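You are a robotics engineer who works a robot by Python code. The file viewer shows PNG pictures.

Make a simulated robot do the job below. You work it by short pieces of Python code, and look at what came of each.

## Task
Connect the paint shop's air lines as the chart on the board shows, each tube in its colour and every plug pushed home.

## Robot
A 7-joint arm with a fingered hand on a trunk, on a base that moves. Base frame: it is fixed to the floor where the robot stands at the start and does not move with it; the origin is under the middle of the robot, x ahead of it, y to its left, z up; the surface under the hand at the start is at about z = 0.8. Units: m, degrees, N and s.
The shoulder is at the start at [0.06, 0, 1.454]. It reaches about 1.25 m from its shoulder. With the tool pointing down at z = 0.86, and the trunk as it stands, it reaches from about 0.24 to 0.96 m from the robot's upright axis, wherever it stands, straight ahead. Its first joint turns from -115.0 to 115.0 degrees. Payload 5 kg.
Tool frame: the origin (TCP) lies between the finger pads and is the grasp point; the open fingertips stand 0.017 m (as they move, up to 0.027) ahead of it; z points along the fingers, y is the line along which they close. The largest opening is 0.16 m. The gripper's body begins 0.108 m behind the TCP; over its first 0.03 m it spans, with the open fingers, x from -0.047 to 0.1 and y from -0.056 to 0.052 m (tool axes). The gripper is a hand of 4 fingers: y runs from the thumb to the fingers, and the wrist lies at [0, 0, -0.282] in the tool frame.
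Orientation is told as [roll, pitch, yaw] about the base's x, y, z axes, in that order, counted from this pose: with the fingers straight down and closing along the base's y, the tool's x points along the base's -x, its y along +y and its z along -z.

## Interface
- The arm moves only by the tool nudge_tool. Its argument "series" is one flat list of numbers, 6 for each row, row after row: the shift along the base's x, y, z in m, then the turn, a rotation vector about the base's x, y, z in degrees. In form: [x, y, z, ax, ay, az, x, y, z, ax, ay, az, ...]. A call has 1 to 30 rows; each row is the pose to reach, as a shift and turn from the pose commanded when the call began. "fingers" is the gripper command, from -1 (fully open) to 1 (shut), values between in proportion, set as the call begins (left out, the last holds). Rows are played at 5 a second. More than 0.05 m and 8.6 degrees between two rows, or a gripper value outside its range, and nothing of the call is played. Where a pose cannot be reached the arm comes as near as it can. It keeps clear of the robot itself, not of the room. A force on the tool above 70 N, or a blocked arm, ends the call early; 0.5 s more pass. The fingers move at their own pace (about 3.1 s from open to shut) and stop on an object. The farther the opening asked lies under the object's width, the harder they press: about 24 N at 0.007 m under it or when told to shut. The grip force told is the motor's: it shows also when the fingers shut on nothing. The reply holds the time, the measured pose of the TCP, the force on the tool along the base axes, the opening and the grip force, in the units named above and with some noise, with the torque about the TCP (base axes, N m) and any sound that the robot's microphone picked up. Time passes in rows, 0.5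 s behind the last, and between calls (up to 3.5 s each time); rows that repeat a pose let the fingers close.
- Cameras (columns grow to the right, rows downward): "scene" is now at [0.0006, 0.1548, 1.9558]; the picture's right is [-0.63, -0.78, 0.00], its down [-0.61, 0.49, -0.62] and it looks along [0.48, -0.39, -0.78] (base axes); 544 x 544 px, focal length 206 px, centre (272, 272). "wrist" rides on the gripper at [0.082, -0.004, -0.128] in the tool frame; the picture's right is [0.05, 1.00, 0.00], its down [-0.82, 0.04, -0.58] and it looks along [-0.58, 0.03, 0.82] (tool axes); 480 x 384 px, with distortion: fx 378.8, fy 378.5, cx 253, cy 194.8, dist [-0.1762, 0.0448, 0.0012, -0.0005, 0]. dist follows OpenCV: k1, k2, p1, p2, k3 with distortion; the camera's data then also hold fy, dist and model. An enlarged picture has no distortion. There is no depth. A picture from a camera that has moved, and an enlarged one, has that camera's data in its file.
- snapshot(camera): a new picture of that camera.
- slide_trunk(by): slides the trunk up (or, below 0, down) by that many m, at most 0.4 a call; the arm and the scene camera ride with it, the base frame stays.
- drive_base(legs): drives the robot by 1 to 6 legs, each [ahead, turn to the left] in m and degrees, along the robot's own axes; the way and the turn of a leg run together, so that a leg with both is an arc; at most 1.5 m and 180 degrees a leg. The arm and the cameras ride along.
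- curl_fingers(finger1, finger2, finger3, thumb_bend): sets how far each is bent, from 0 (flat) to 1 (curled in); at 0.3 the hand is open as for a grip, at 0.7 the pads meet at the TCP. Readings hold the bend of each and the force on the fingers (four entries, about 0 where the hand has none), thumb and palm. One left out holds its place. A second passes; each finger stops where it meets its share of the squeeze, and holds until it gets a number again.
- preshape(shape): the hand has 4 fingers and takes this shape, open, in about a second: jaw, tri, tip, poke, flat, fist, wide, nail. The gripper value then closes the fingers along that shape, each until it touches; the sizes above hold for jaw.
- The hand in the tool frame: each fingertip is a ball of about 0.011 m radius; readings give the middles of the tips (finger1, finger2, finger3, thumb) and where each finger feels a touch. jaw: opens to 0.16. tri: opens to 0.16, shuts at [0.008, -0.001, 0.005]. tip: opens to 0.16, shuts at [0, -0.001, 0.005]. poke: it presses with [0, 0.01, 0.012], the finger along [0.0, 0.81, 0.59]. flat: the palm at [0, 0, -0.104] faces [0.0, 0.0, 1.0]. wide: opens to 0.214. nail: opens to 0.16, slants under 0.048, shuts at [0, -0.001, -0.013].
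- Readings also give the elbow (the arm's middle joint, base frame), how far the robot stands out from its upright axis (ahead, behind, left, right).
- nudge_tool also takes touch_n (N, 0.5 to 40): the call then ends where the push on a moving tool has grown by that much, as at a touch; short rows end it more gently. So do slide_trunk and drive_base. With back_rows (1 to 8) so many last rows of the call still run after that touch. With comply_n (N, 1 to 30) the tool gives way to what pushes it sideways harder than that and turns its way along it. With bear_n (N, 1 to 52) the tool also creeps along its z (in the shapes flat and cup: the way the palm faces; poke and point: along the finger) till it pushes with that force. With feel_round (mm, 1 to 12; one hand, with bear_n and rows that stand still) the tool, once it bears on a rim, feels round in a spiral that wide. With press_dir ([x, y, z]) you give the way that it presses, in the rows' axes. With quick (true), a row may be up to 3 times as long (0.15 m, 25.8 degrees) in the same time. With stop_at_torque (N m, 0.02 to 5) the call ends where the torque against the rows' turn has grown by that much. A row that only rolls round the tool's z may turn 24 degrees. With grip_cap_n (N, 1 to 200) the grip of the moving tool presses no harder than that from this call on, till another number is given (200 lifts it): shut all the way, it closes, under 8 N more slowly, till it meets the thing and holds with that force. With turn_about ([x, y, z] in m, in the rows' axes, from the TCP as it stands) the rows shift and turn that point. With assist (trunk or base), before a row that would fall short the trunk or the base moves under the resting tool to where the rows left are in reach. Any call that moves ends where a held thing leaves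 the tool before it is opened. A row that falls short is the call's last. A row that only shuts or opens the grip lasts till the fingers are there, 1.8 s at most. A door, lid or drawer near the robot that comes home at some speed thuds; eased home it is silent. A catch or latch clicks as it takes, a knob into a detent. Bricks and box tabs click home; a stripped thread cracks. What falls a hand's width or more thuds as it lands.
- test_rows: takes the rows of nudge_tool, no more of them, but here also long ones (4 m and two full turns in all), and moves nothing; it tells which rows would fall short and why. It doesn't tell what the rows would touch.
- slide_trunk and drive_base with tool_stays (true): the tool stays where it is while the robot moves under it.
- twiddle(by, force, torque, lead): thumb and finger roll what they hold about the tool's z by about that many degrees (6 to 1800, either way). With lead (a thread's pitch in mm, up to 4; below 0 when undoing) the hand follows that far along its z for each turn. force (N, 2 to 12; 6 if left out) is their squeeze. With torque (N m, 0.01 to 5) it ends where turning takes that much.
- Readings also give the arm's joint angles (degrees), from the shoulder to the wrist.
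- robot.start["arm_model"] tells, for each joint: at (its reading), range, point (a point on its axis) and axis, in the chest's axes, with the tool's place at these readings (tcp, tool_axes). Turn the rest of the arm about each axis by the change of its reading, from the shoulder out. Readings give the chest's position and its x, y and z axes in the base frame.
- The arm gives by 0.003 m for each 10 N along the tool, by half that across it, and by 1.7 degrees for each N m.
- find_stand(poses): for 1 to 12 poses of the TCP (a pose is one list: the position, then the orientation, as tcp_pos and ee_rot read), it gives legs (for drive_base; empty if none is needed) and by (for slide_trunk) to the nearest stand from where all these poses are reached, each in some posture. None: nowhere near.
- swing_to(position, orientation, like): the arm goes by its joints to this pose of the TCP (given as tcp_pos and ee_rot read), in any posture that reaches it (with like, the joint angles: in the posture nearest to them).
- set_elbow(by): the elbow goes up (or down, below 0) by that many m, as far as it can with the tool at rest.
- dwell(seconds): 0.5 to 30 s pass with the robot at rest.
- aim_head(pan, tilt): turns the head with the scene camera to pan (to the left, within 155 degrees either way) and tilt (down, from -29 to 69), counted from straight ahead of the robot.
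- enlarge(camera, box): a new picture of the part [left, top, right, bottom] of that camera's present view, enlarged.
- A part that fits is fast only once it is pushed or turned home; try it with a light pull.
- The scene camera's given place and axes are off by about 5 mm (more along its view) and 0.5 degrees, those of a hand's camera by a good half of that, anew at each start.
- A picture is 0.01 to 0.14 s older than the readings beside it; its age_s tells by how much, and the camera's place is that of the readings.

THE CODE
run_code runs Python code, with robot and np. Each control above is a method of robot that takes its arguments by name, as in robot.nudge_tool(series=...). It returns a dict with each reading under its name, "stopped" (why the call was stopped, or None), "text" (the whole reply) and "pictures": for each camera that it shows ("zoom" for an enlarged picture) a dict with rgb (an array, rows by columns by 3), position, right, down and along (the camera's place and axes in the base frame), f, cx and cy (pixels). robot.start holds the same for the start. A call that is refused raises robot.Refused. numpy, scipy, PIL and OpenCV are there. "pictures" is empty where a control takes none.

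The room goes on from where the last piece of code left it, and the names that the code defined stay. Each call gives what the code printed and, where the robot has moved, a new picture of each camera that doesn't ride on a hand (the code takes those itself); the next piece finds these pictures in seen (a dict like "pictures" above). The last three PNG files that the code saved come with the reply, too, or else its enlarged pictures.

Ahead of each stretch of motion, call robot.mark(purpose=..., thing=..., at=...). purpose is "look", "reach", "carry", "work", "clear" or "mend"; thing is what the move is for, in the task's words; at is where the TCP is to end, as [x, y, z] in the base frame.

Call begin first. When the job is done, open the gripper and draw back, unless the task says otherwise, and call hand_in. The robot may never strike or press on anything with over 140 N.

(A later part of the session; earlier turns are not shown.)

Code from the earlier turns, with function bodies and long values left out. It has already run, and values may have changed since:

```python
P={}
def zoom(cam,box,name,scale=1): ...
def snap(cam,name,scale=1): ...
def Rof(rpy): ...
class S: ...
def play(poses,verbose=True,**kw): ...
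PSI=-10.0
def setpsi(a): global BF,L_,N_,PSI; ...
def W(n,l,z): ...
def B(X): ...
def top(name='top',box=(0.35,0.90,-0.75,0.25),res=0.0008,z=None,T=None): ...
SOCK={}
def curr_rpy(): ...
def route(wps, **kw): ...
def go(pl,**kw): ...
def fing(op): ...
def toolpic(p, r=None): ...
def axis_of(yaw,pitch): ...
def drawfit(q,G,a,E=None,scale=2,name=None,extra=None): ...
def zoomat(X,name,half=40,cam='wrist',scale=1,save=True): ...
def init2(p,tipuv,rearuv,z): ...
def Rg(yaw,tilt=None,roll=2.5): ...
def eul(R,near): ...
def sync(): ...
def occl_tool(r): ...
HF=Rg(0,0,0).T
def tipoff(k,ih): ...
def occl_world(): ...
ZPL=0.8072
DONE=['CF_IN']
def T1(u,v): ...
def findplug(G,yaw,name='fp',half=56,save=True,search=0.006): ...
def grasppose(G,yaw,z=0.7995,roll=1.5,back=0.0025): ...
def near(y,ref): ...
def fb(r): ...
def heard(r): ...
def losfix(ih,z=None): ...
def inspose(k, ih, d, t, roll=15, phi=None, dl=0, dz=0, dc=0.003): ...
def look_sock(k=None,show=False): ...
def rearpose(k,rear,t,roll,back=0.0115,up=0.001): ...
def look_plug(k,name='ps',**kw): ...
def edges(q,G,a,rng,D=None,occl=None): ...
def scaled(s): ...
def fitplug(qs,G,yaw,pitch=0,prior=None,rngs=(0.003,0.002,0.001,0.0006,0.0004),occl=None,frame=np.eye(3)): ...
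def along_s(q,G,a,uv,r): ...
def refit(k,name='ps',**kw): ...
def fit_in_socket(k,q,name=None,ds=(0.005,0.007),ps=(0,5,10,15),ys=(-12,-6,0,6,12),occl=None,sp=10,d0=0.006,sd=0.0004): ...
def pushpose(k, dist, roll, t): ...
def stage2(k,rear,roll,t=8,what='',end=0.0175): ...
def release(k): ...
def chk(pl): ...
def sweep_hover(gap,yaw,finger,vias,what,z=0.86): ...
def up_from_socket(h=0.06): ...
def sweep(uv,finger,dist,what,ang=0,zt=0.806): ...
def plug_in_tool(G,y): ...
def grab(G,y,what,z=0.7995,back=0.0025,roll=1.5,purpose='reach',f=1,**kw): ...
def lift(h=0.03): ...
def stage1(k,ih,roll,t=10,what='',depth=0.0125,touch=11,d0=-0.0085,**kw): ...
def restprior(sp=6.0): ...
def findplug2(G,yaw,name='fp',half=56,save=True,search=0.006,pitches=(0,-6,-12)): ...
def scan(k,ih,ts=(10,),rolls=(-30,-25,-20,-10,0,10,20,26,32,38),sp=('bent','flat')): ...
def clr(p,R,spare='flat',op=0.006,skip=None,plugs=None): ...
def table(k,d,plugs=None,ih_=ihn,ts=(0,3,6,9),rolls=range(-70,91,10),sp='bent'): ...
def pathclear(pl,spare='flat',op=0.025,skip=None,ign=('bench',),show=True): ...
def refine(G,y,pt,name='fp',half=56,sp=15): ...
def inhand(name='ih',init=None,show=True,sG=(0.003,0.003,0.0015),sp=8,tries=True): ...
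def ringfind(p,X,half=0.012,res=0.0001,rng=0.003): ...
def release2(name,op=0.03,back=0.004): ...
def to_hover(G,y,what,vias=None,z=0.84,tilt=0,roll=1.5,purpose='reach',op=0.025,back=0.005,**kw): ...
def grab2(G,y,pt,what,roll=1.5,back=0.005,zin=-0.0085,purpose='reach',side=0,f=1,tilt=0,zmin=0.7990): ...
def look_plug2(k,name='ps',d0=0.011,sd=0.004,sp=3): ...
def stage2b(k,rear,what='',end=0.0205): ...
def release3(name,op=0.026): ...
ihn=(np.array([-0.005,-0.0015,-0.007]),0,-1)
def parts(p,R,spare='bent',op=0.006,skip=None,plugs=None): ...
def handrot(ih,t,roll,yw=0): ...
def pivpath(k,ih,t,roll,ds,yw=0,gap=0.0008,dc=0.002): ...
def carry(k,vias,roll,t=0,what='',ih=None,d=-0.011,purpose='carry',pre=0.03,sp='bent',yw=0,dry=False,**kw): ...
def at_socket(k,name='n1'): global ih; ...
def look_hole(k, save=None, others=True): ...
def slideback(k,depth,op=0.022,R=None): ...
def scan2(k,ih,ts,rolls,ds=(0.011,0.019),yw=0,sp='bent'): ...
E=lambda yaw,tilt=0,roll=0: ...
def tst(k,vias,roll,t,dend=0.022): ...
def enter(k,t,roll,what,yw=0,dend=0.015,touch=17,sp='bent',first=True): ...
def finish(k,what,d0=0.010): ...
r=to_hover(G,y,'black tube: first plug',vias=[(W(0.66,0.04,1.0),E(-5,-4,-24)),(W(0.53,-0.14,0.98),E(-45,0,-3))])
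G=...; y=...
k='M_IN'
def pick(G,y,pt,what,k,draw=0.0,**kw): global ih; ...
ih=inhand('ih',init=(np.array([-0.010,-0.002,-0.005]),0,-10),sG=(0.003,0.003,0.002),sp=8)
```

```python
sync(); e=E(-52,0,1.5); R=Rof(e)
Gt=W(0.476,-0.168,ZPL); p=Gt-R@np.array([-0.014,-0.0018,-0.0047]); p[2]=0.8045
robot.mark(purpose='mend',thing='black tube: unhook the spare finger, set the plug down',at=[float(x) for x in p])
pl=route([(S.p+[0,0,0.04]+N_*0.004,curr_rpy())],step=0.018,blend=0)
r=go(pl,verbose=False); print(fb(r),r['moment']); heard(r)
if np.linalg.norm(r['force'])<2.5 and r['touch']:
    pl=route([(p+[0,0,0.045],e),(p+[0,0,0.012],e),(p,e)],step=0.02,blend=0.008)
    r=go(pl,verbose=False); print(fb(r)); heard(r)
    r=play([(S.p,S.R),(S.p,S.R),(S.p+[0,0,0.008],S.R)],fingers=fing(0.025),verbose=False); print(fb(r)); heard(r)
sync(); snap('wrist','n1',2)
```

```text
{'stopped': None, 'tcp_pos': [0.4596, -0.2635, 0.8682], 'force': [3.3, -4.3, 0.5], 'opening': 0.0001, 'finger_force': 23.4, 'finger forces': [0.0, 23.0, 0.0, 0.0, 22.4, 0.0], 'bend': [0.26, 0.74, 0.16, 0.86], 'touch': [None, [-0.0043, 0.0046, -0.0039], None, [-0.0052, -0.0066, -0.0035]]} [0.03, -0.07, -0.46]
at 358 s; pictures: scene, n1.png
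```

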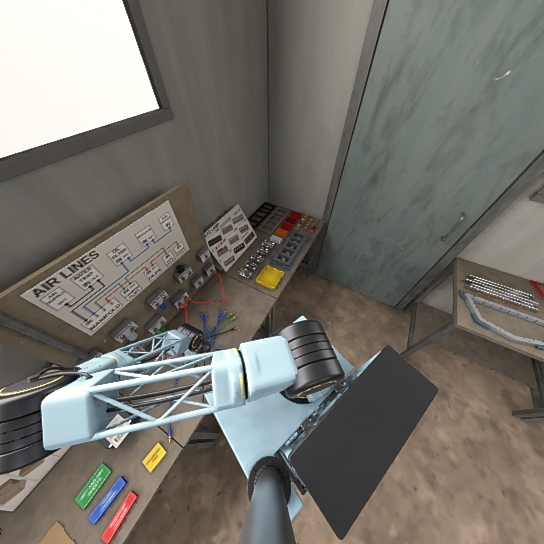

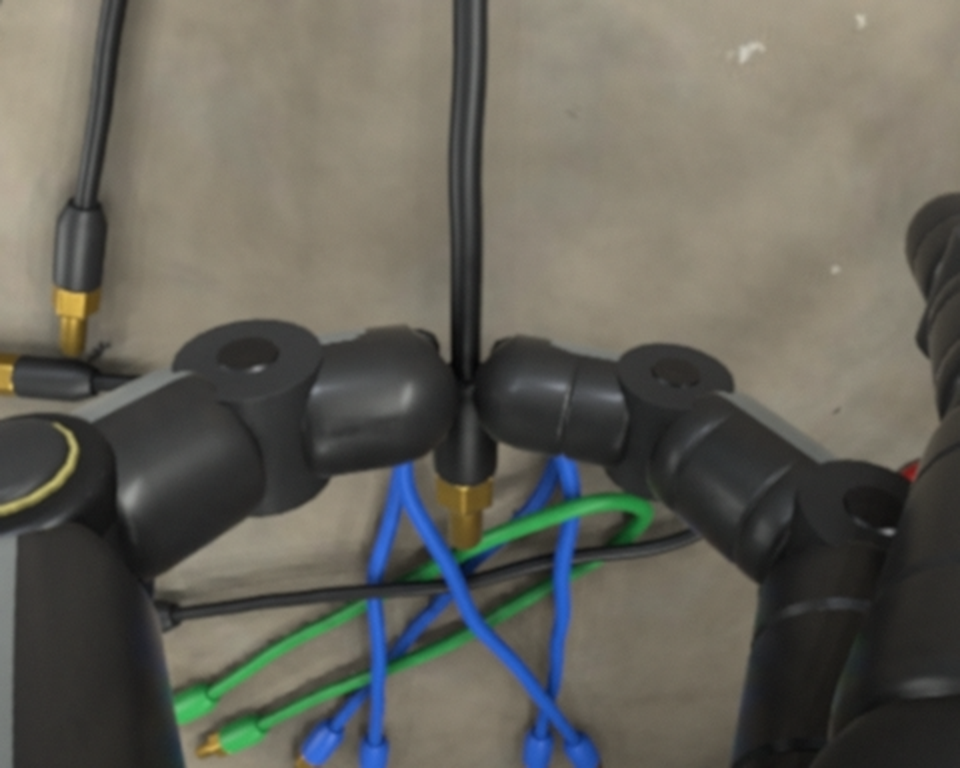

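```python
sync()
pl=route([(S.p+[0,0,0.015]+N_*0.025-L_*0.01,curr_rpy()),(S.p+[0,0,0.065]+N_*0.035-L_*0.012,curr_rpy())],step=0.018,blend=0.008)
pathclear(pl,'bent')
r=go(pl,verbose=False); print(fb(r),r['moment']); heard(r)
sync(); snap('wrist','n1',2); zoomat(W(0.62,-0.19,0.86),'n3',40,cam='scene',scale=2)
```

```text
clear 127 112 102 97 95 94 plugCF_IN
{'stopped': None, 'tcp_pos': [0.4907, -0.2796, 0.9342], 'force': [0.5, -0.3, -0.3], 'opening': 0.0001, 'finger_force': 10.9, 'finger forces': [0.1, 13.0, 0.0, 0.1, 11.8, 0.0], 'bend': [0.27, 0.74, 0.28, 0.6], 'touch': [None, [-0.0043, 0.0041, -0.0047], None, [-0.0049, -0.0064, -0.0045]]} [-0.03, 0.0, 0.0]
at 360 s; pictures: scene, n1.png, n3.png
```

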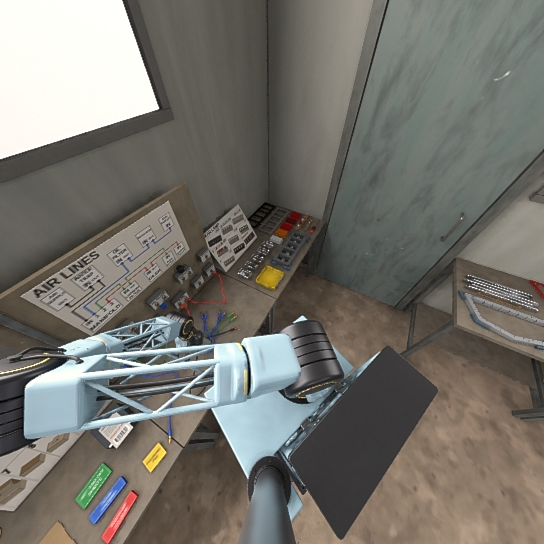

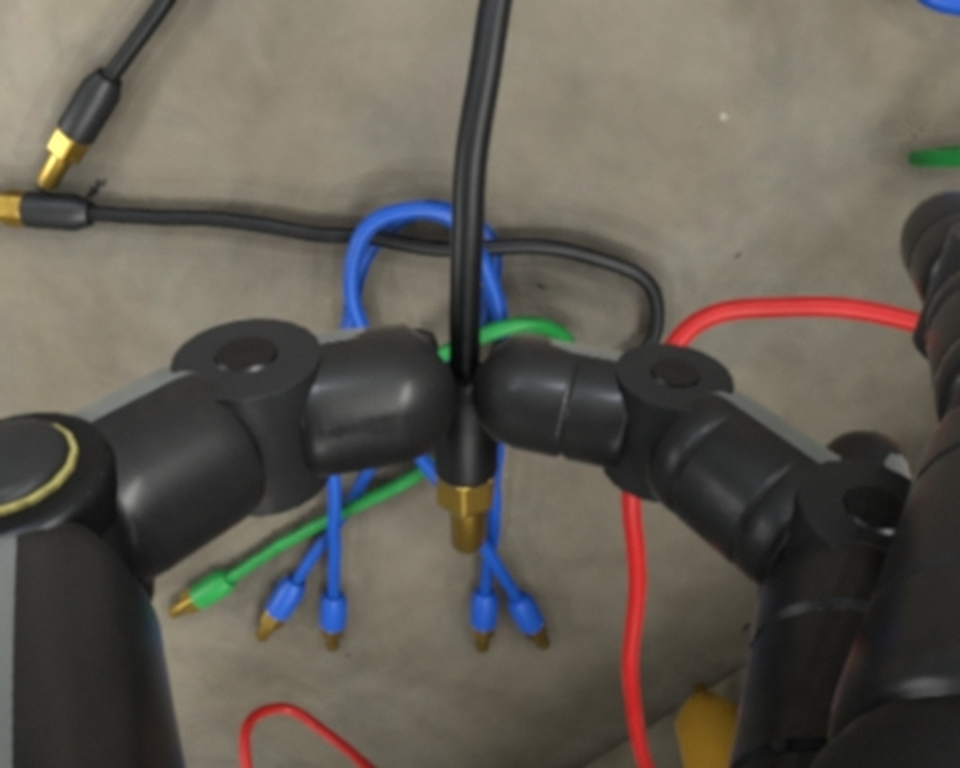

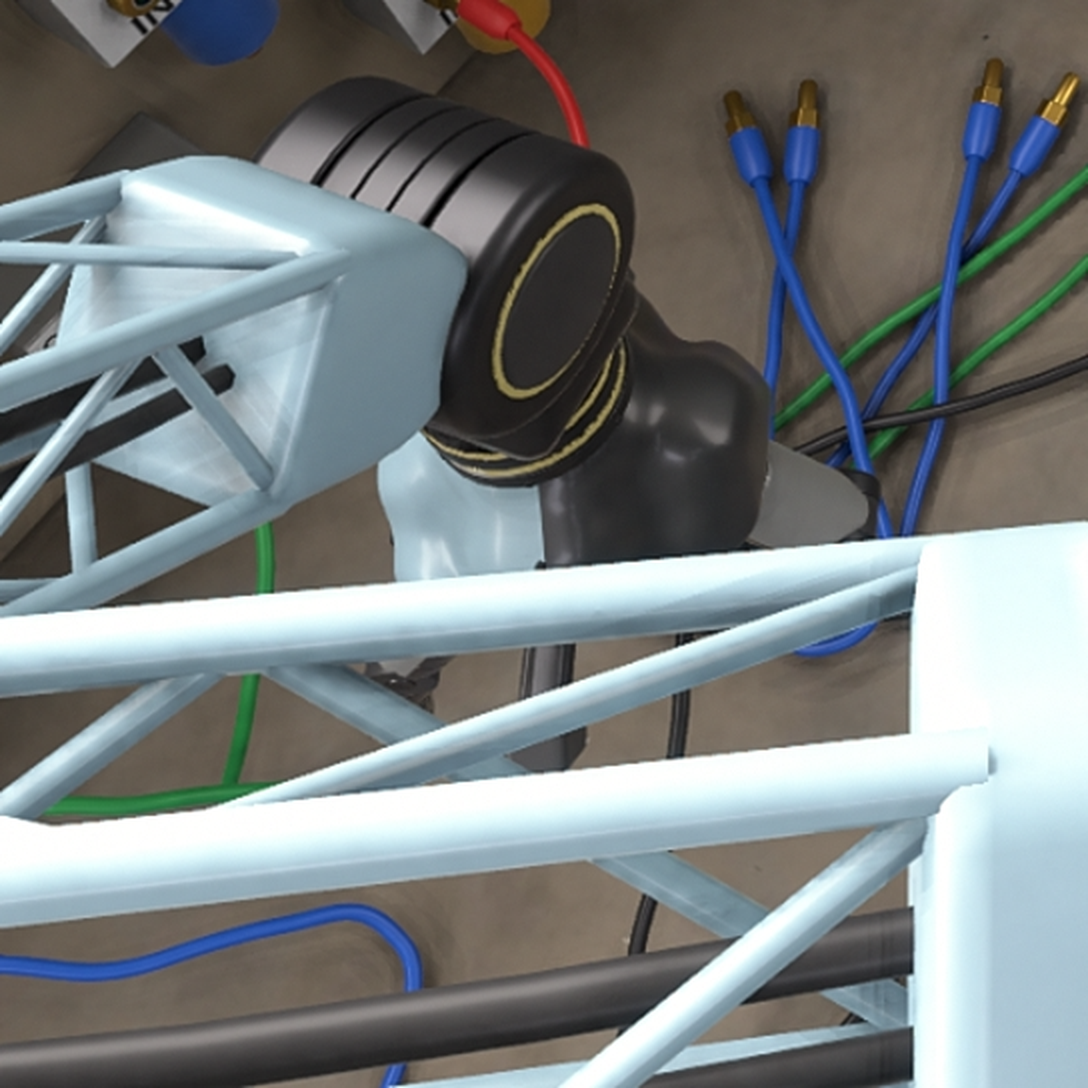

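```python
def inhand(name='ih',init=None,show=True,sG=(0.003,0.003,0.0015),sp=8,tries=True):
    G0,y0,p0=init; v0=136 if G0[0]>-0.008 else 150
    p=robot.enlarge(camera='wrist',box=[150,v0,320,v0+136])['pictures']['zoom']; P[name]=p; q=toolpic(p); oc=occl_tool(S.last); best=None
    pri=lambda g,y,pp:list((g-G0)/np.array(sG))+[(pp-p0)/sp]
    starts=[(G0,y0,p0)]
    if tries: starts+=[(G0+[dx,0,0],y0+dy,p0+dp) for dx,dy,dp in[(-.002,0,0),(.002,0,0),(0,-5,0),(0,5,0),(0,0,-6),(0,0,6),(0,5,6),(0,-5,-6),(0,5,-6),(0,-5,6)]]
    for g,y,pp in starts:
        f=fitplug([q],g,y,pp,prior=pri,occl=oc,frame=HF,rngs=(0.0015,0.001,0.0006,0.0004)); s=f[4][0][2].sum()*f[3]
        if best is None or s>best[0]: best=(s,f,S.rs)
    G,y,pp,inl,E_=best[1]; print('in hand G',(G*1000).round(1),'yaw %.1f pitch %.1f inl %.2f score %.0f scale %.3f'%(y,pp,inl,best[0],best[2]))
    if show: drawfit(q,G,HF@axis_of(y,pp),E_[0],2,name)
    S.ihq=(inl,best[0]); return G,y,pp
ih=inhand('ih0',init=(np.array([-0.0135,-0.0015,-0.0046]),1,-2),sG=(0.003,0.003,0.0012),sp=6)
scan2(k,ih,(3,5,7),range(-30,-10,3),ds=(0.011,0.018))
if S.ihq[1]>15 and abs(ih[2])<8:
    r=carry(k,[(W(.55,-.12,0.98),E(-40,0,0)),(W(.60,0.0,1.0),E(-18,-3,-8)),(W(.66,.065,0.96),E(-3,-5,-17))],-20,t=6,what='black tube: plug to manifold IN',ih=ih,step=0.03,blend=0.025)
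    if r:
        look_hole(k); ih=inhand('ih',init=ih,sG=(0.002,0.003,0.0012),sp=5); tipoff(k,ih); top('top1')
```

```text
in hand G [-14.6  -1.5  -4.7] yaw 2.3 pitch -1.9 inl 0.92 score 35 scale 0.995
M_IN t 3 -30:3/-3 -27:4/-1 -24:6/1 -21:7/1 -18:5/-2 -15:4/-3 -12:2/-3
M_IN t 5 -30:3/-3 -27:5/-1 -24:7/1 -21:8/3 -18:6/2 -15:4/1 -12:2/1
M_IN t 7 -30:3/-2 -27:5/-1 -24:7/1 -21:8/3 -18:6/5 -15:4/4 -12:2/2
clear 97 107 105 104 102 101 96 99 100 101 103 84 60 36 13 9 plugM1
16 {'stopped': 'stopped in row 6: the held thing left the tool; the commanded pose is now the measured one', 'clock': 361.1, 'tcp_pos': [0.5311, -0.1994, 0.9848], 'ee_rot': [-0.8, -0.6, -47.2], 'force': [-0.4, 0.3, 0.3], 'moment': [0.05, -0.06, 0.01], 'opening': 0.0001, 'finger_force': 15.8, 'joint angles': [-75.6, 65.6, -44.0, 121.1, -92.2, -38.4, 71.8]}
{'stopped': 'stopped in row 6: the held thing left the tool; the commanded pose is now the measured one', 'tcp_pos': [0.5311, -0.1994, 0.9848], 'force': [-0.4, 0.3, 0.3], 'opening': 0.0001, 'finger_force': 15.8, 'finger forces': [0.0, 0.1, 0.0, 0.0, 0.0, 0.1], 'bend': [0.27, 0.76, 0.27, 0.86], 'touch': None}
holes [] offset [0. 0. 0.]
in hand G [-14.8   0.8  -4.7] yaw 0.5 pitch -1.9 inl 1.00 score 2 scale 1.000
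tip from mouth (n,l,z) mm [-196.4 -217.1   72.6] plug yaw -37.4 pitch -1.2
at 363 s; pictures: scene, ih0.png, ih.png, top1.png
```

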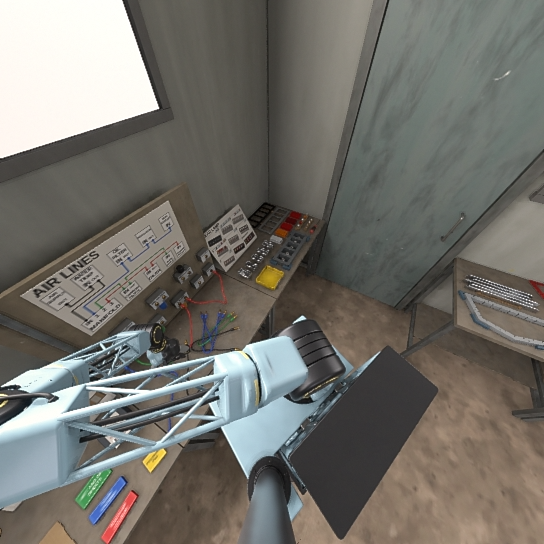

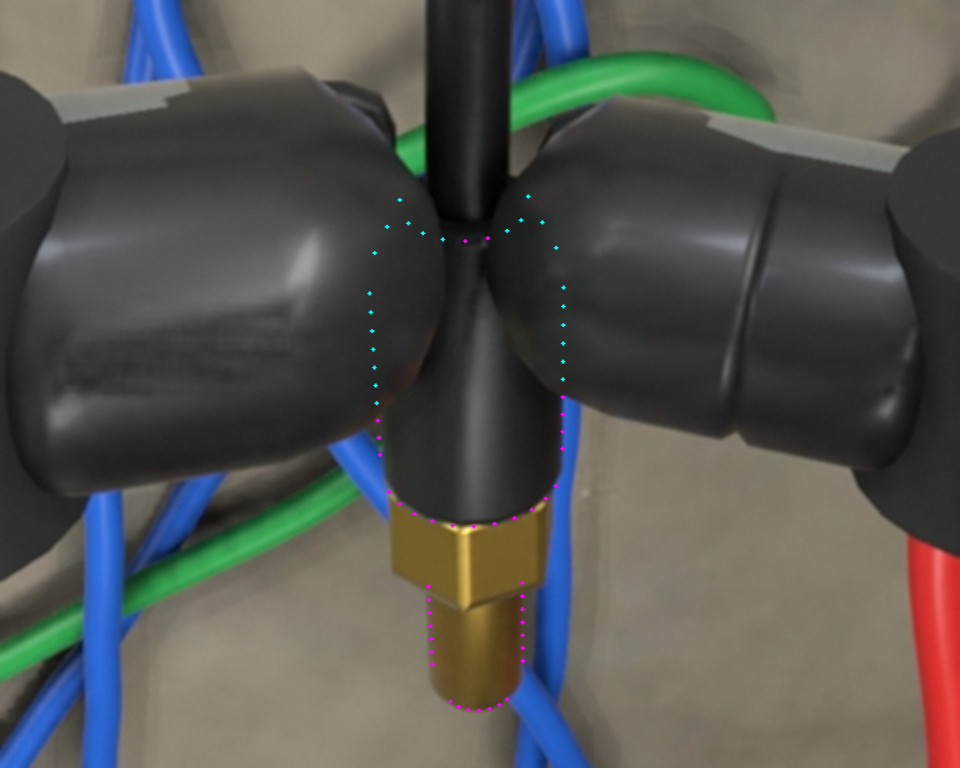

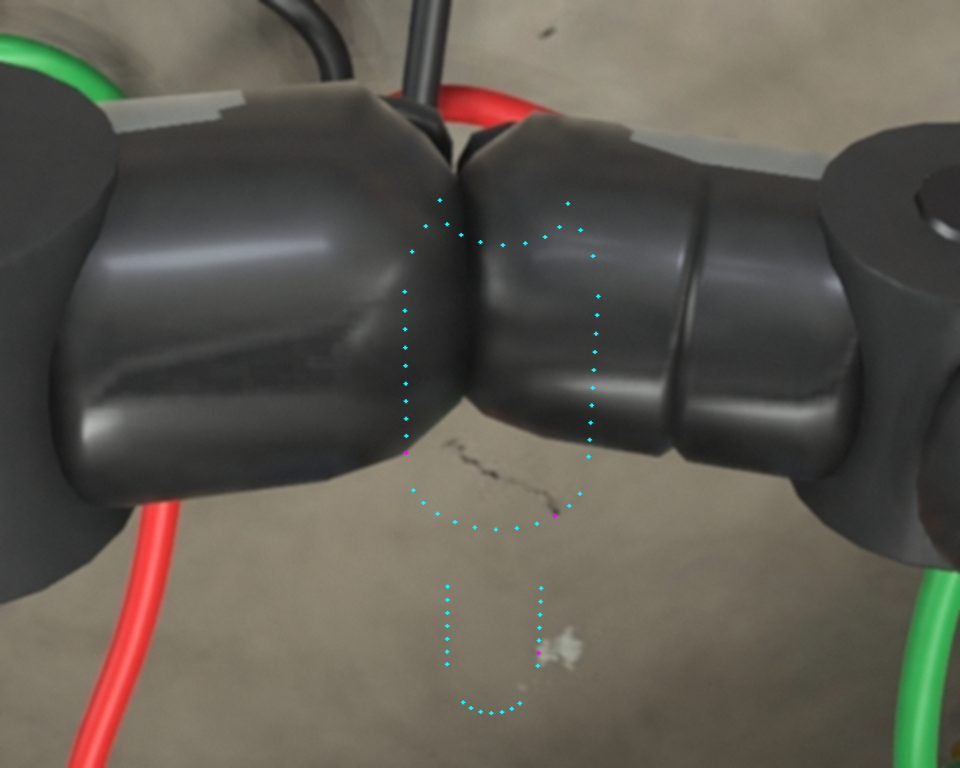

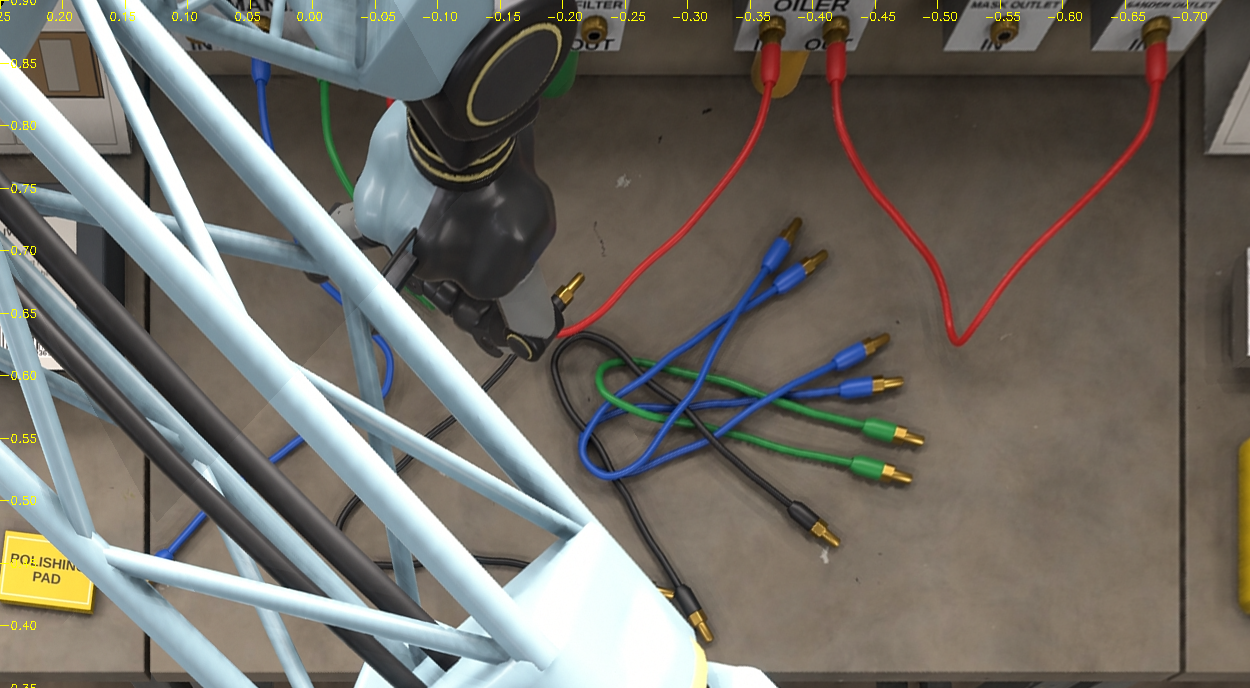

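```python
sync(); snap('wrist','n1',2)
zoomat(W(0.62,-0.17,0.83),'n3',25,cam='scene',scale=2)
top('top2',box=(0.35,0.60,-0.40,0.05),res=0.0004)
```

```text
at 363 s; pictures: n1.png, n3.png, top2.png
```

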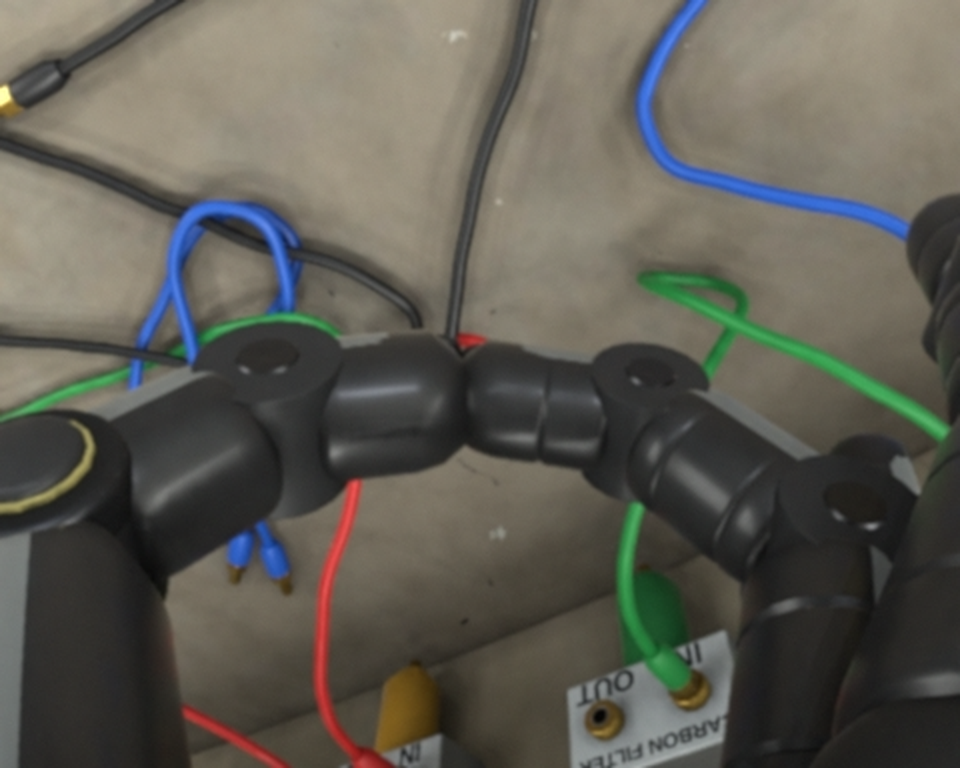

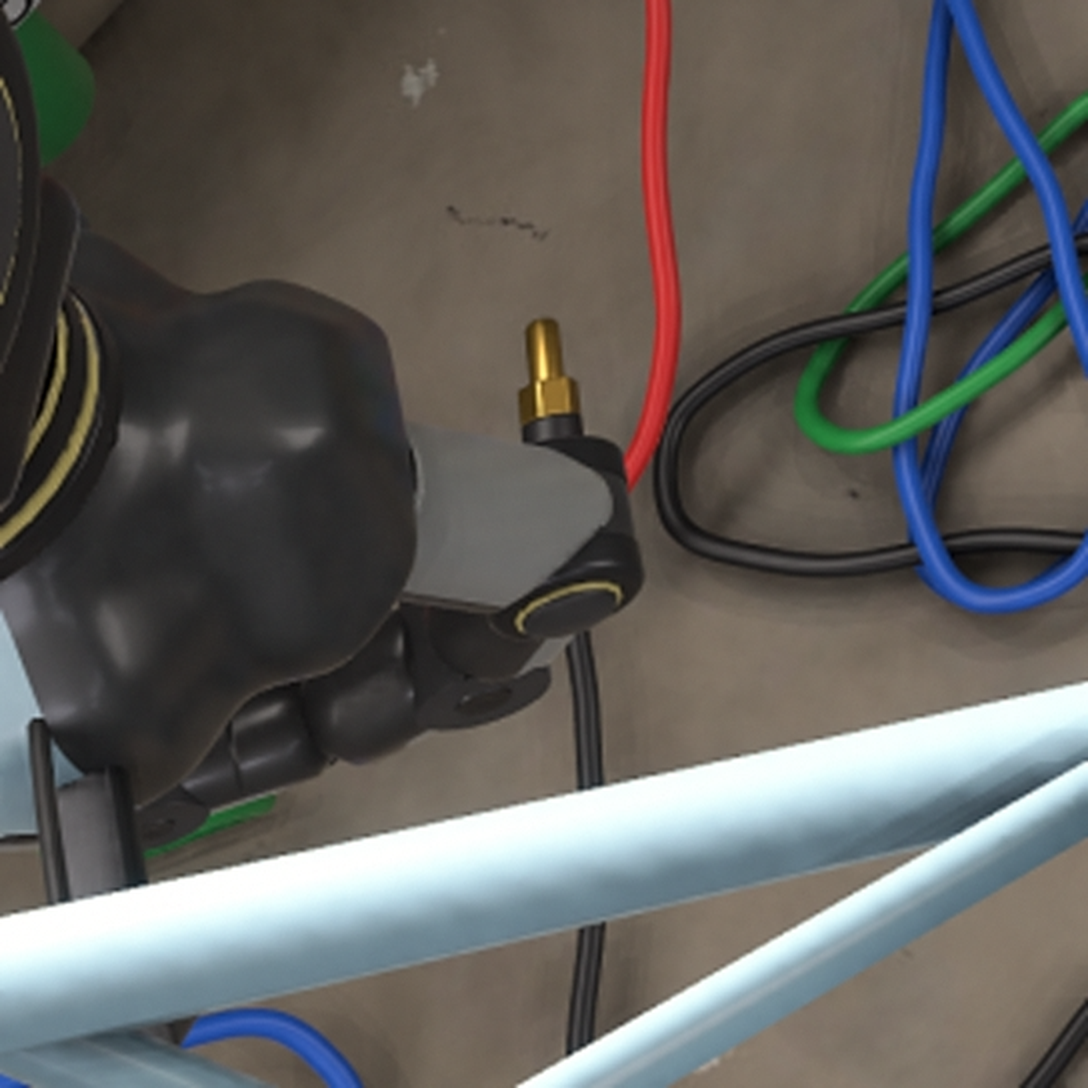

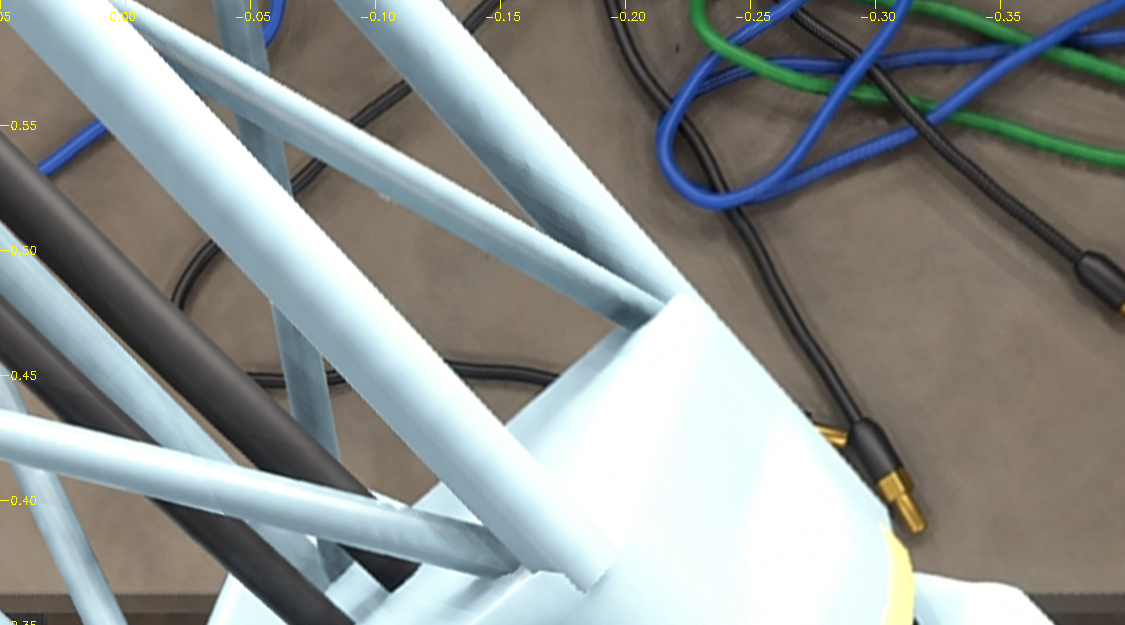

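```python
k='WT_OUT'
scan2(k,ihn,(0,3),range(-20,45,5),ds=(0.019,))
DONE.append('WT_OUT'); scan2('WT_IN',ihn,(0,3),range(-60,5,5),ds=(0.011,0.019)); DONE.pop()
DONE.append('WT_IN'); scan2('WT_OUT',ihn,(0,3),range(15,60,5),ds=(0.011,0.019)); DONE.pop()
base=sync(); G,y=init2(base,(-22/2,113/2),(66/2,68/2),ZPL); print(B(G),y-PSI)
G=W(0.433,-0.254,ZPL); y=-102+PSI
r=to_hover(G,y,'black tube: other plug',vias=[(W(0.47,-0.20,0.96),E(-80,0,2))],roll=3.5,purpose='mend')
if r: G,y,pt=findplug2(G,y,search=0.012)
```

```text
WT_OUT t 0 -20:4 -15:4 -10:3 -5:3 0:3 5:3 10:4 15:6 20:7 25:9 30:11 35:11 40:11
WT_OUT t 3 -20:6 -15:5 -10:4 -5:4 0:4 5:4 10:5 15:7 20:8 25:9 30:11 35:11 40:11
WT_IN t 0 -60:-6/-14 -55:-6/-12 -50:-0/-8 -45:-0/-8 -40:-0/-8 -35:-0/-8 -30:-4/-11 -25:-6/-14 -20:-1/-9 -15:-1/-9 -10:-1/-9 -5:-5/-9 0:-9/-9
WT_IN t 3 -60:-2/-8 -55:0/-8 -50:3/-5 -45:2/-6 -40:2/-6 -35:1/-7 -30:0/-8 -25:-0/-8 -20:-1/-9 -15:-1/-9 -10:-3/-10 -5:-7/-10 0:-10/-10
WT_OUT t 0 15:6/6 20:9/7 25:11/9 30:13/11 35:15/11 40:18/11 45:12/11 50:3/1 55:-3/-6
WT_OUT t 3 15:4/6 20:7/8 25:11/9 30:13/11 35:15/11 40:18/11 45:14/11 50:6/2 55:2/-5
[ 0.4316 -0.2518  0.8072] -106.77491855573821
clear 104 107 122 121 132 147 151 167 176 179 plugM3
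10 {'stopped': None, 'clock': 365.2, 'tcp_pos': [0.387, -0.3191, 0.8434], 'ee_rot': [3.8, -0.1, -111.2], 'force': [0.8, -0.5, 0.5], 'moment': [0.02, 0.01, 0.03], 'opening': 0.0246, 'finger_force': 0.1, 'joint angles': [-60.9, 82.4, -32.8, 130.4, -45.2, -44.1, 83.0]}
plug [ 0.4321 -0.2519  0.8072] yaw -103.5 pitch -0.8 inl 0.98 score 54
plug [ 0.4322 -0.2518  0.8075] yaw -103.5 pitch -1.0 inl 0.98 score 54
at 365 s; pictures: scene, n1.png, fp.png
```

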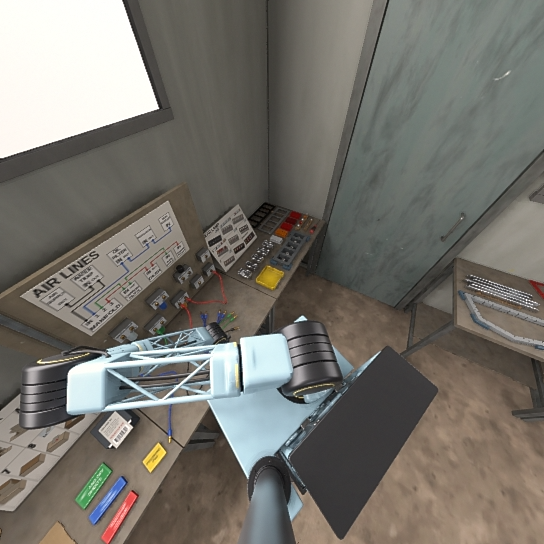

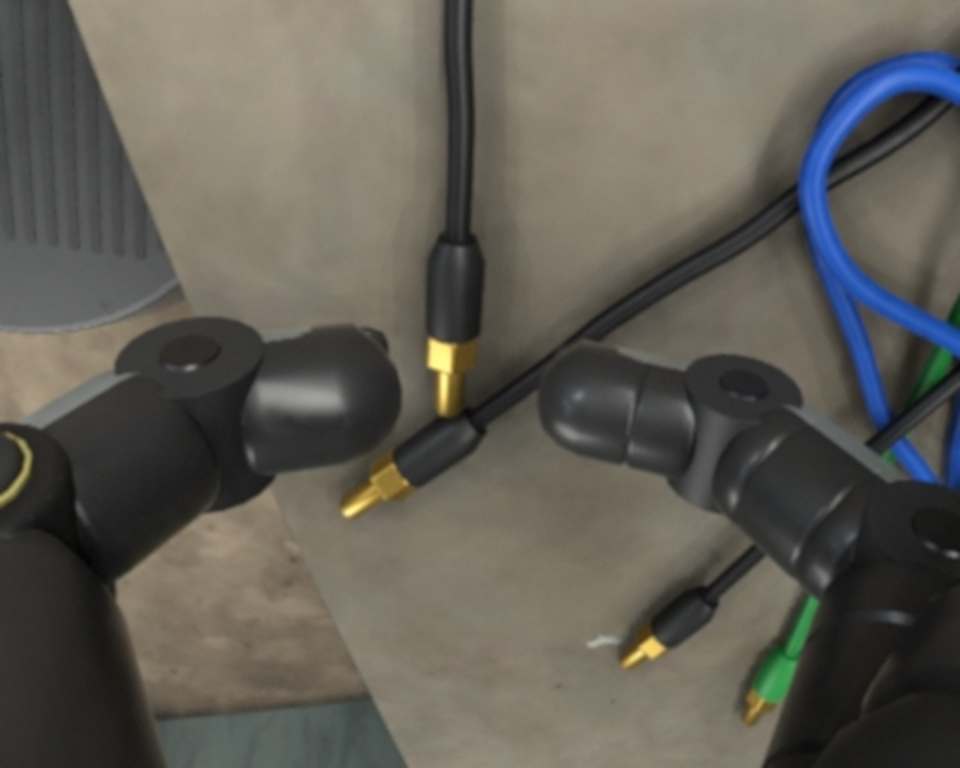

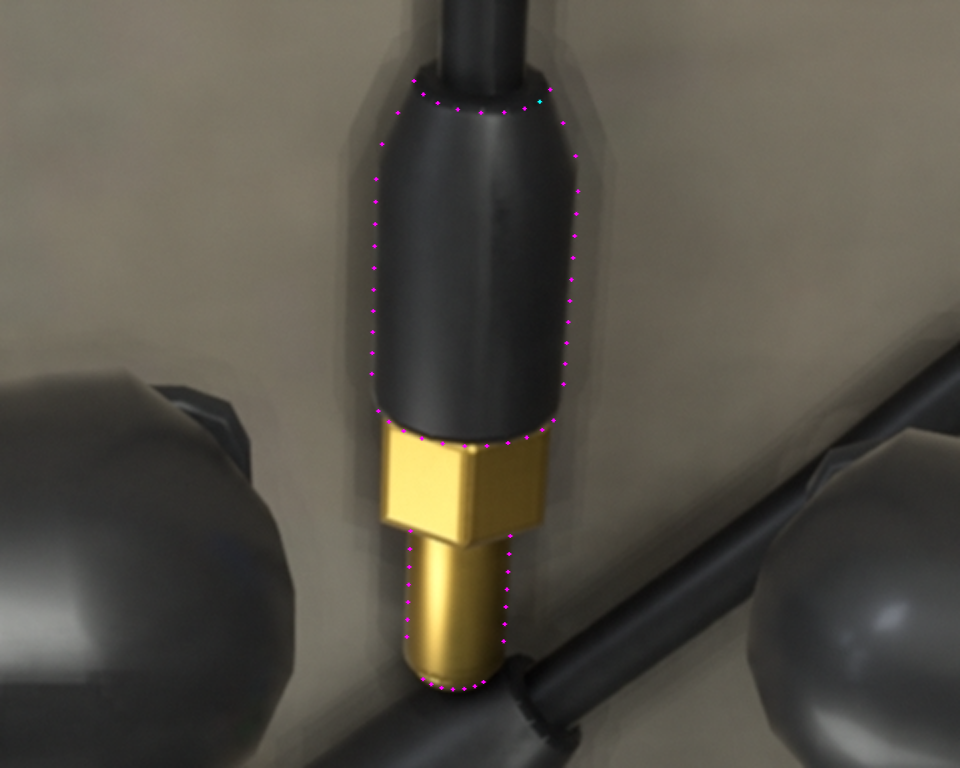

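```python
def grab2(G,y,pt,what,roll=1.5,back=0.004,zin=-0.0105,purpose='reach',side=0,f=1,tilt=0,zmin=0.7968,tn=6):
    sync(); y=near(y,curr_rpy()[2]); R=Rg(y,tilt,roll); e=eul(R,y)
    p=G-R@np.array([-back,-0.0018+side,zin]); p[2]=max(p[2],zmin)
    h=S.p[2]-p[2]
    pl=route([(p+[0,0,min(0.02,h*0.6)],e),(p+[0,0,0.004],e)],step=0.009,blend=0.004)+[(p+[0,0,0.002],R),(p,R)]
    if pathclear(pl,show=False)<0.001: pathclear(pl); return None
    robot.mark(purpose=purpose,thing=what,at=[float(x) for x in p])
    r=go(pl,touch_n=tn,verbose=False); print(fb(r))
    sync(); S.rpy=np.array(e); g=S.R.T@(G-S.p); print('plug in tool',(g*1000).round(1))
    if g[2]>-0.0062: print('too high, not closing'); return None
    r=play([(S.p,S.R)],fingers=f,verbose=False); print(fb(r))
    sync(); a=HF.T@S.R.T@axis_of(y,pt); S.g0=(S.R.T@(G-S.p),np.degrees(np.arctan2(a[1],a[0])),np.degrees(np.arcsin(a[2]))); print('expected in hand',(S.g0[0]*1000).round(1),np.round(S.g0[1:],1)); return r
def pick(G,y,pt,what,k,draw=0.0,**kw):
    global ih
    r=grab2(G,y,pt,what,**kw)
    if r is None or r['stopped']: snap('wrist','n1',2); return False
    ih=inhand('ih0',init=S.g0,sG=(0.001,0.003,0.0007),sp=2,tries=False,show=False)
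    robot.mark(purpose='carry',thing=what+' to '+k,at=[float(x) for x in SOCK[k]-N_*0.05]); a=axis_of(y,0)
    rows=[(0.004,0.1),(0.012,0.4),(0.025,1)] if not draw else [(0.003,0.15),(0.006,0.5),(0.012,0.85),(0.025,1)]
    r=play([(S.p+[0,0,z]-a*draw*f,S.R) for z,f in rows],verbose=False); print(fb(r))
    ih=inhand('ih',init=ih,sG=(0.0005,0.003,0.003),sp=2,tries=False)
    t=r['touch']; good=S.ihq[1]>22 and t is not None and t[1] and t[3] and abs(t[1][0]+t[3][0])/2<0.003 and np.linalg.norm(r['force'])<3
    print('good grip' if good else 'DOUBTFUL grip'); return good
ok=pick(G,y,pt,'black tube: other plug',k,roll=3.0,purpose='mend'); snap('wrist','n1',2)
```

```text
{'stopped': "stopped in row 8: the force on the tool changed by as much as was asked; the commanded pose now lies on the row's line, as far along as the tool got", 'tcp_pos': [0.3875, -0.316, 0.7992], 'force': [-1.2, -0.4, 1.8], 'opening': 0.0249, 'finger_force': 0.0, 'finger forces': [0.0, 0.0, 0.0, 0.1, 1.3, 0.1], 'bend': [0.01, 0.7, 0.01, 0.54], 'touch': [None, None, None, [0.0005, -0.0265, -0.0022]]}
plug in tool [-2.6 -2.9 -8. ]
{'stopped': None, 'tcp_pos': [0.3896, -0.317, 0.8004], 'force': [2.3, -1.1, 3.5], 'opening': 0.006, 'finger_force': 24.1, 'finger forces': [0.0, 18.8, 0.0, 0.1, 19.0, 0.0], 'bend': [0.06, 0.74, 0.05, 0.59], 'touch': [None, [-0.0001, 0.0037, -0.0104], None, [0.0003, -0.0074, -0.0106]]}
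expected in hand [-4.4 -3.7 -7.8] [-0.  -0.8]
in hand G [-6.  -2.2 -8.2] yaw -0.1 pitch -0.4 inl 0.95 score 33 scale 0.992
{'stopped': None, 'tcp_pos': [0.3882, -0.318, 0.8259], 'force': [-0.5, 0.2, 0.2], 'opening': 0.0041, 'finger_force': 24.4, 'finger forces': [0.0, 21.0, 0.0, 0.0, 20.7, 0.1], 'bend': [0.25, 0.74, 0.21, 0.86], 'touch': [None, [-0.0001, 0.005, -0.009], None, [-0.0004, -0.007, -0.0105]]}
in hand G [-5.6 -1.7 -8.1] yaw -0.1 pitch -0.7 inl 0.92 score 32 scale 0.994
good grip
at 371 s; pictures: scene, ih.png, n1.png
```

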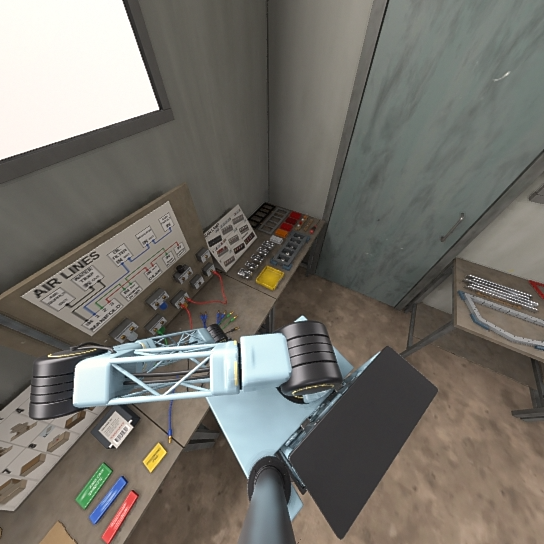

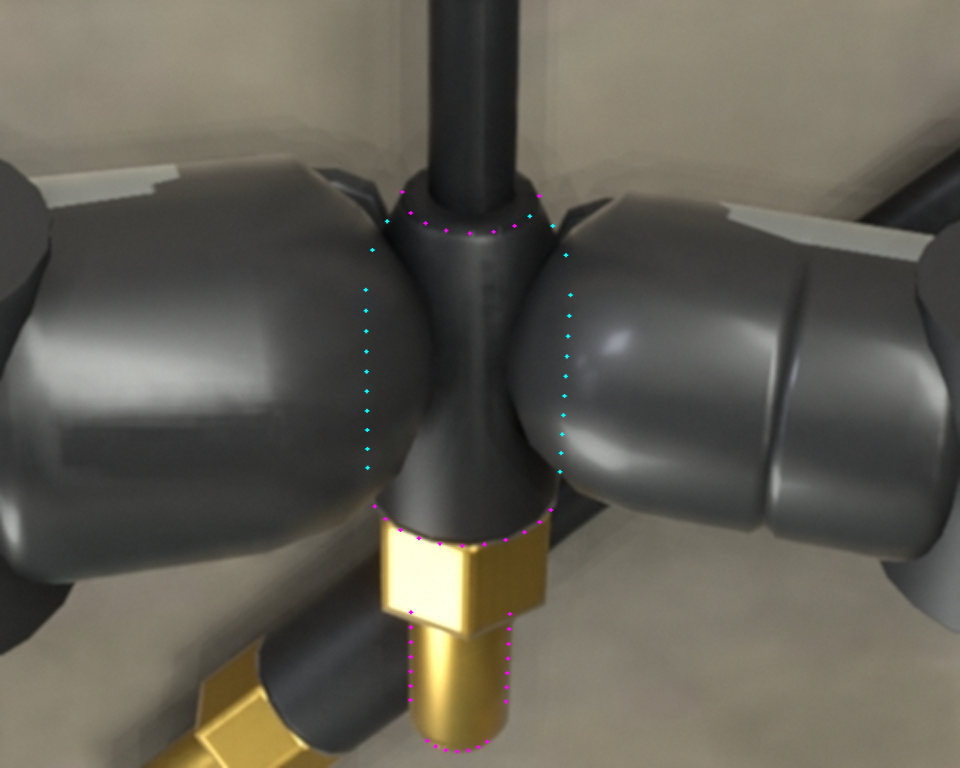

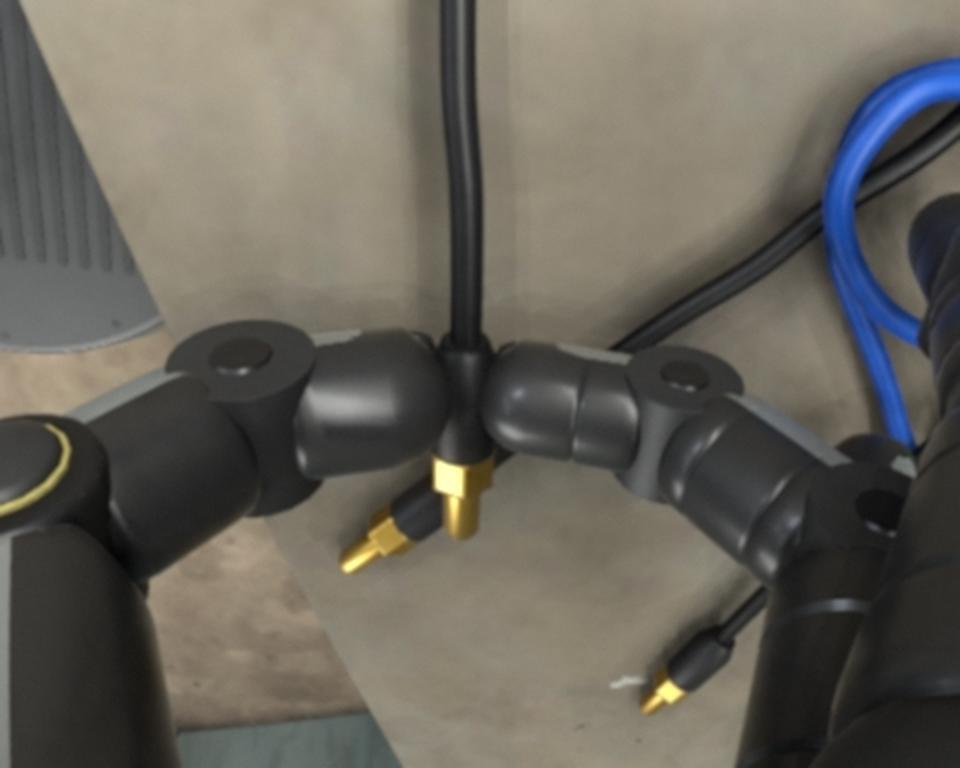

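```python
sync()
robot.mark(purpose='carry',thing='black tube: plug to water trap OUT',at=[float(x) for x in SOCK[k]-N_*0.05])
pl=route([(W(.44,-.22,0.93),E(-90,-5)),(W(.46,-.14,1.12),E(-40,-15)),(W(.475,-.09,1.27),E(20,-22)),(W(.48,-.08,1.345),E(60,-25))],step=0.034,blend=0.03)
if chk(pl):
    r=go(pl,verbose=False); print(len(pl),fb(r),r['joint angles']); heard(r); top('top1')
```

```text
would fall short: row 14, 15, 16, 17, 18, 19, 20, 21, 22, 23, 24 (row 14: joint 4 at its end (1 is at the shoulder); short by 0.021 m and 8.0 degrees; another posture of the arm reaches the last pose; with assist the robot looks for a place from which the rows are in reach)
fingertips at the last pose, as now bent (base frame): [[0.369, -0.117, 1.331], [0.446, -0.154, 1.359], [0.404, -0.075, 1.357], [0.467, -0.172, 1.36]]
at 372 s; pictures: scene
```

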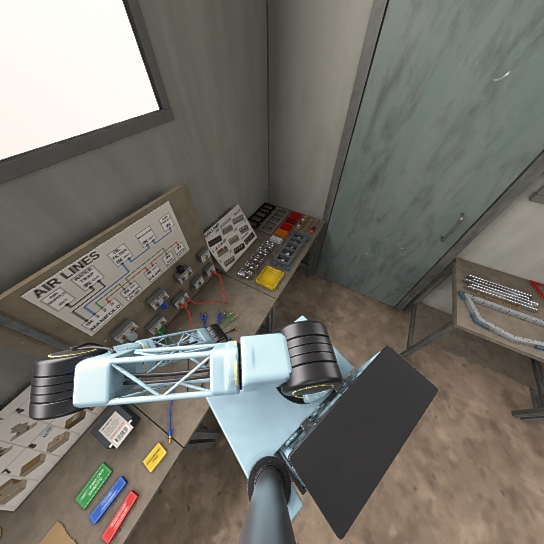

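```python
sync()
C=[[(W(.45,-.22,0.93),E(-90,-5)),(W(.49,-.14,1.12),E(-40,-5)),(W(n_-0.01,-.09,1.26),E(20,t_*0.3)),(W(n_,-.07,1.335),E(62,t_))] for n_,t_ in[(0.51,-10),(0.53,-10),(0.53,0),(0.55,-10),(0.56,0)]]
for c in C:
    pl=route(c,step=0.034,blend=0.03)
    if chk(pl):
        print(B(c[-1][0])); r=go(pl,verbose=False); print(len(pl),fb(r),r['joint angles']); heard(r); top('top1'); break
```

```text
[ 0.51  -0.07   1.335]
24 {'stopped': None, 'tcp_pos': [0.488, -0.1514, 1.3382], 'force': [1.0, -0.8, -0.6], 'opening': 0.0034, 'finger_force': 24.0, 'finger forces': [0.1, 19.6, 0.1, 0.0, 21.1, 0.0], 'bend': [0.26, 0.74, 0.27, 0.86], 'touch': [None, [0.0004, 0.0053, -0.0086], None, [0.0006, -0.0075, -0.0092]]} [28.7, 28.7, 80.4, 131.0, -35.3, 40.6, -99.4]
at 379 s; pictures: scene, top1.png
```

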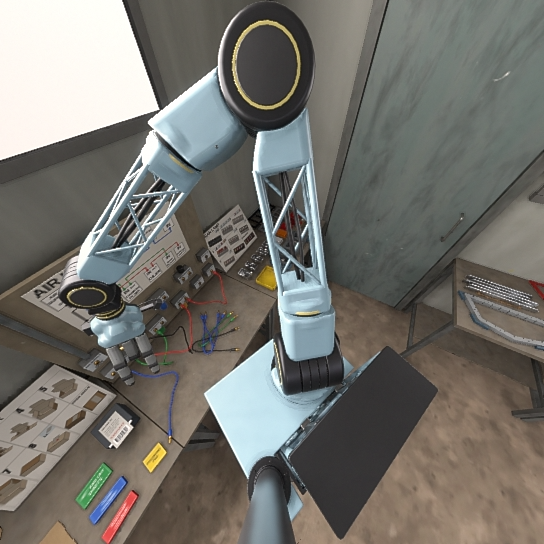

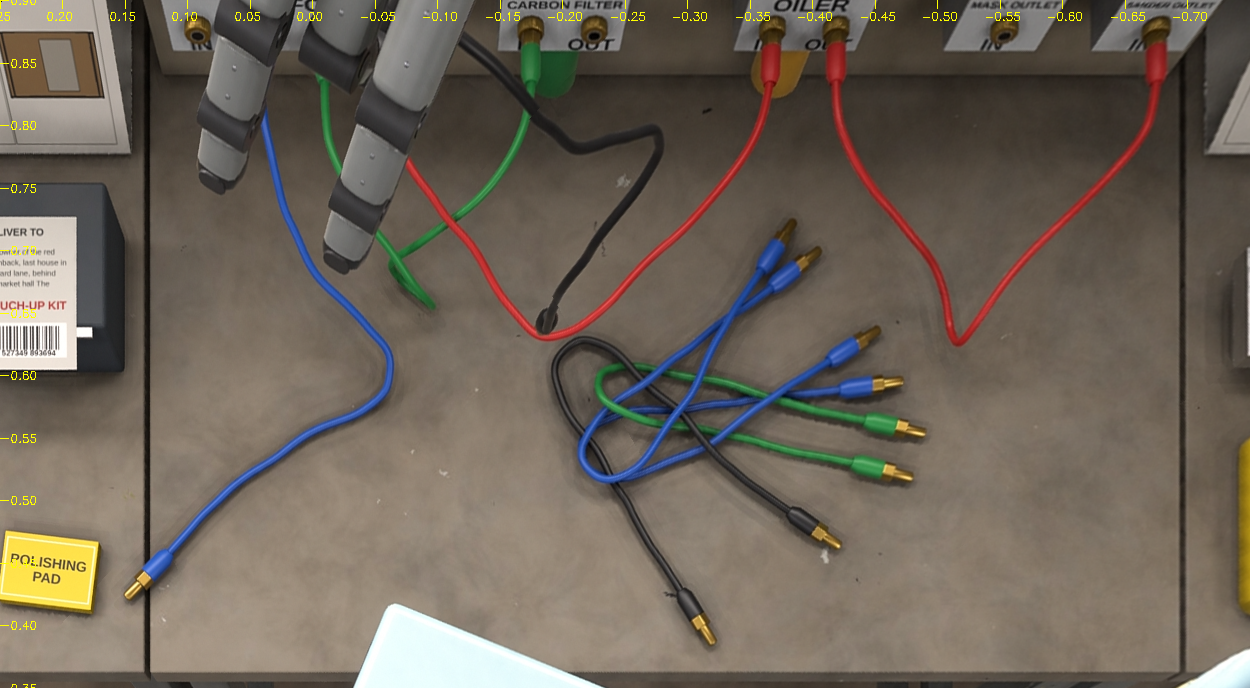

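```python
sync()
pl=route([(W(.52,-.06,1.385),E(64,-15)),(W(.51,-.02,1.39),E(68,-15))],step=0.02,blend=0.015)
if chk(pl):
    r=go(pl,verbose=False); print(len(pl),fb(r),r['joint angles']); heard(r); top('top1')
```

```text
6 {'stopped': None, 'tcp_pos': [0.499, -0.1035, 1.3924], 'force': [-0.5, -0.3, -0.3], 'opening': 0.0034, 'finger_force': 24.0, 'finger forces': [0.1, 19.7, 0.0, 0.1, 21.2, 0.0], 'bend': [0.26, 0.74, 0.27, 0.86], 'touch': [None, [-0.0008, 0.0047, -0.007], None, [-0.0004, -0.0069, -0.0085]]} [31.6, 29.8, 89.6, 127.7, -31.9, 43.3, -103.6]
at 384 s; pictures: scene, top1.png
```

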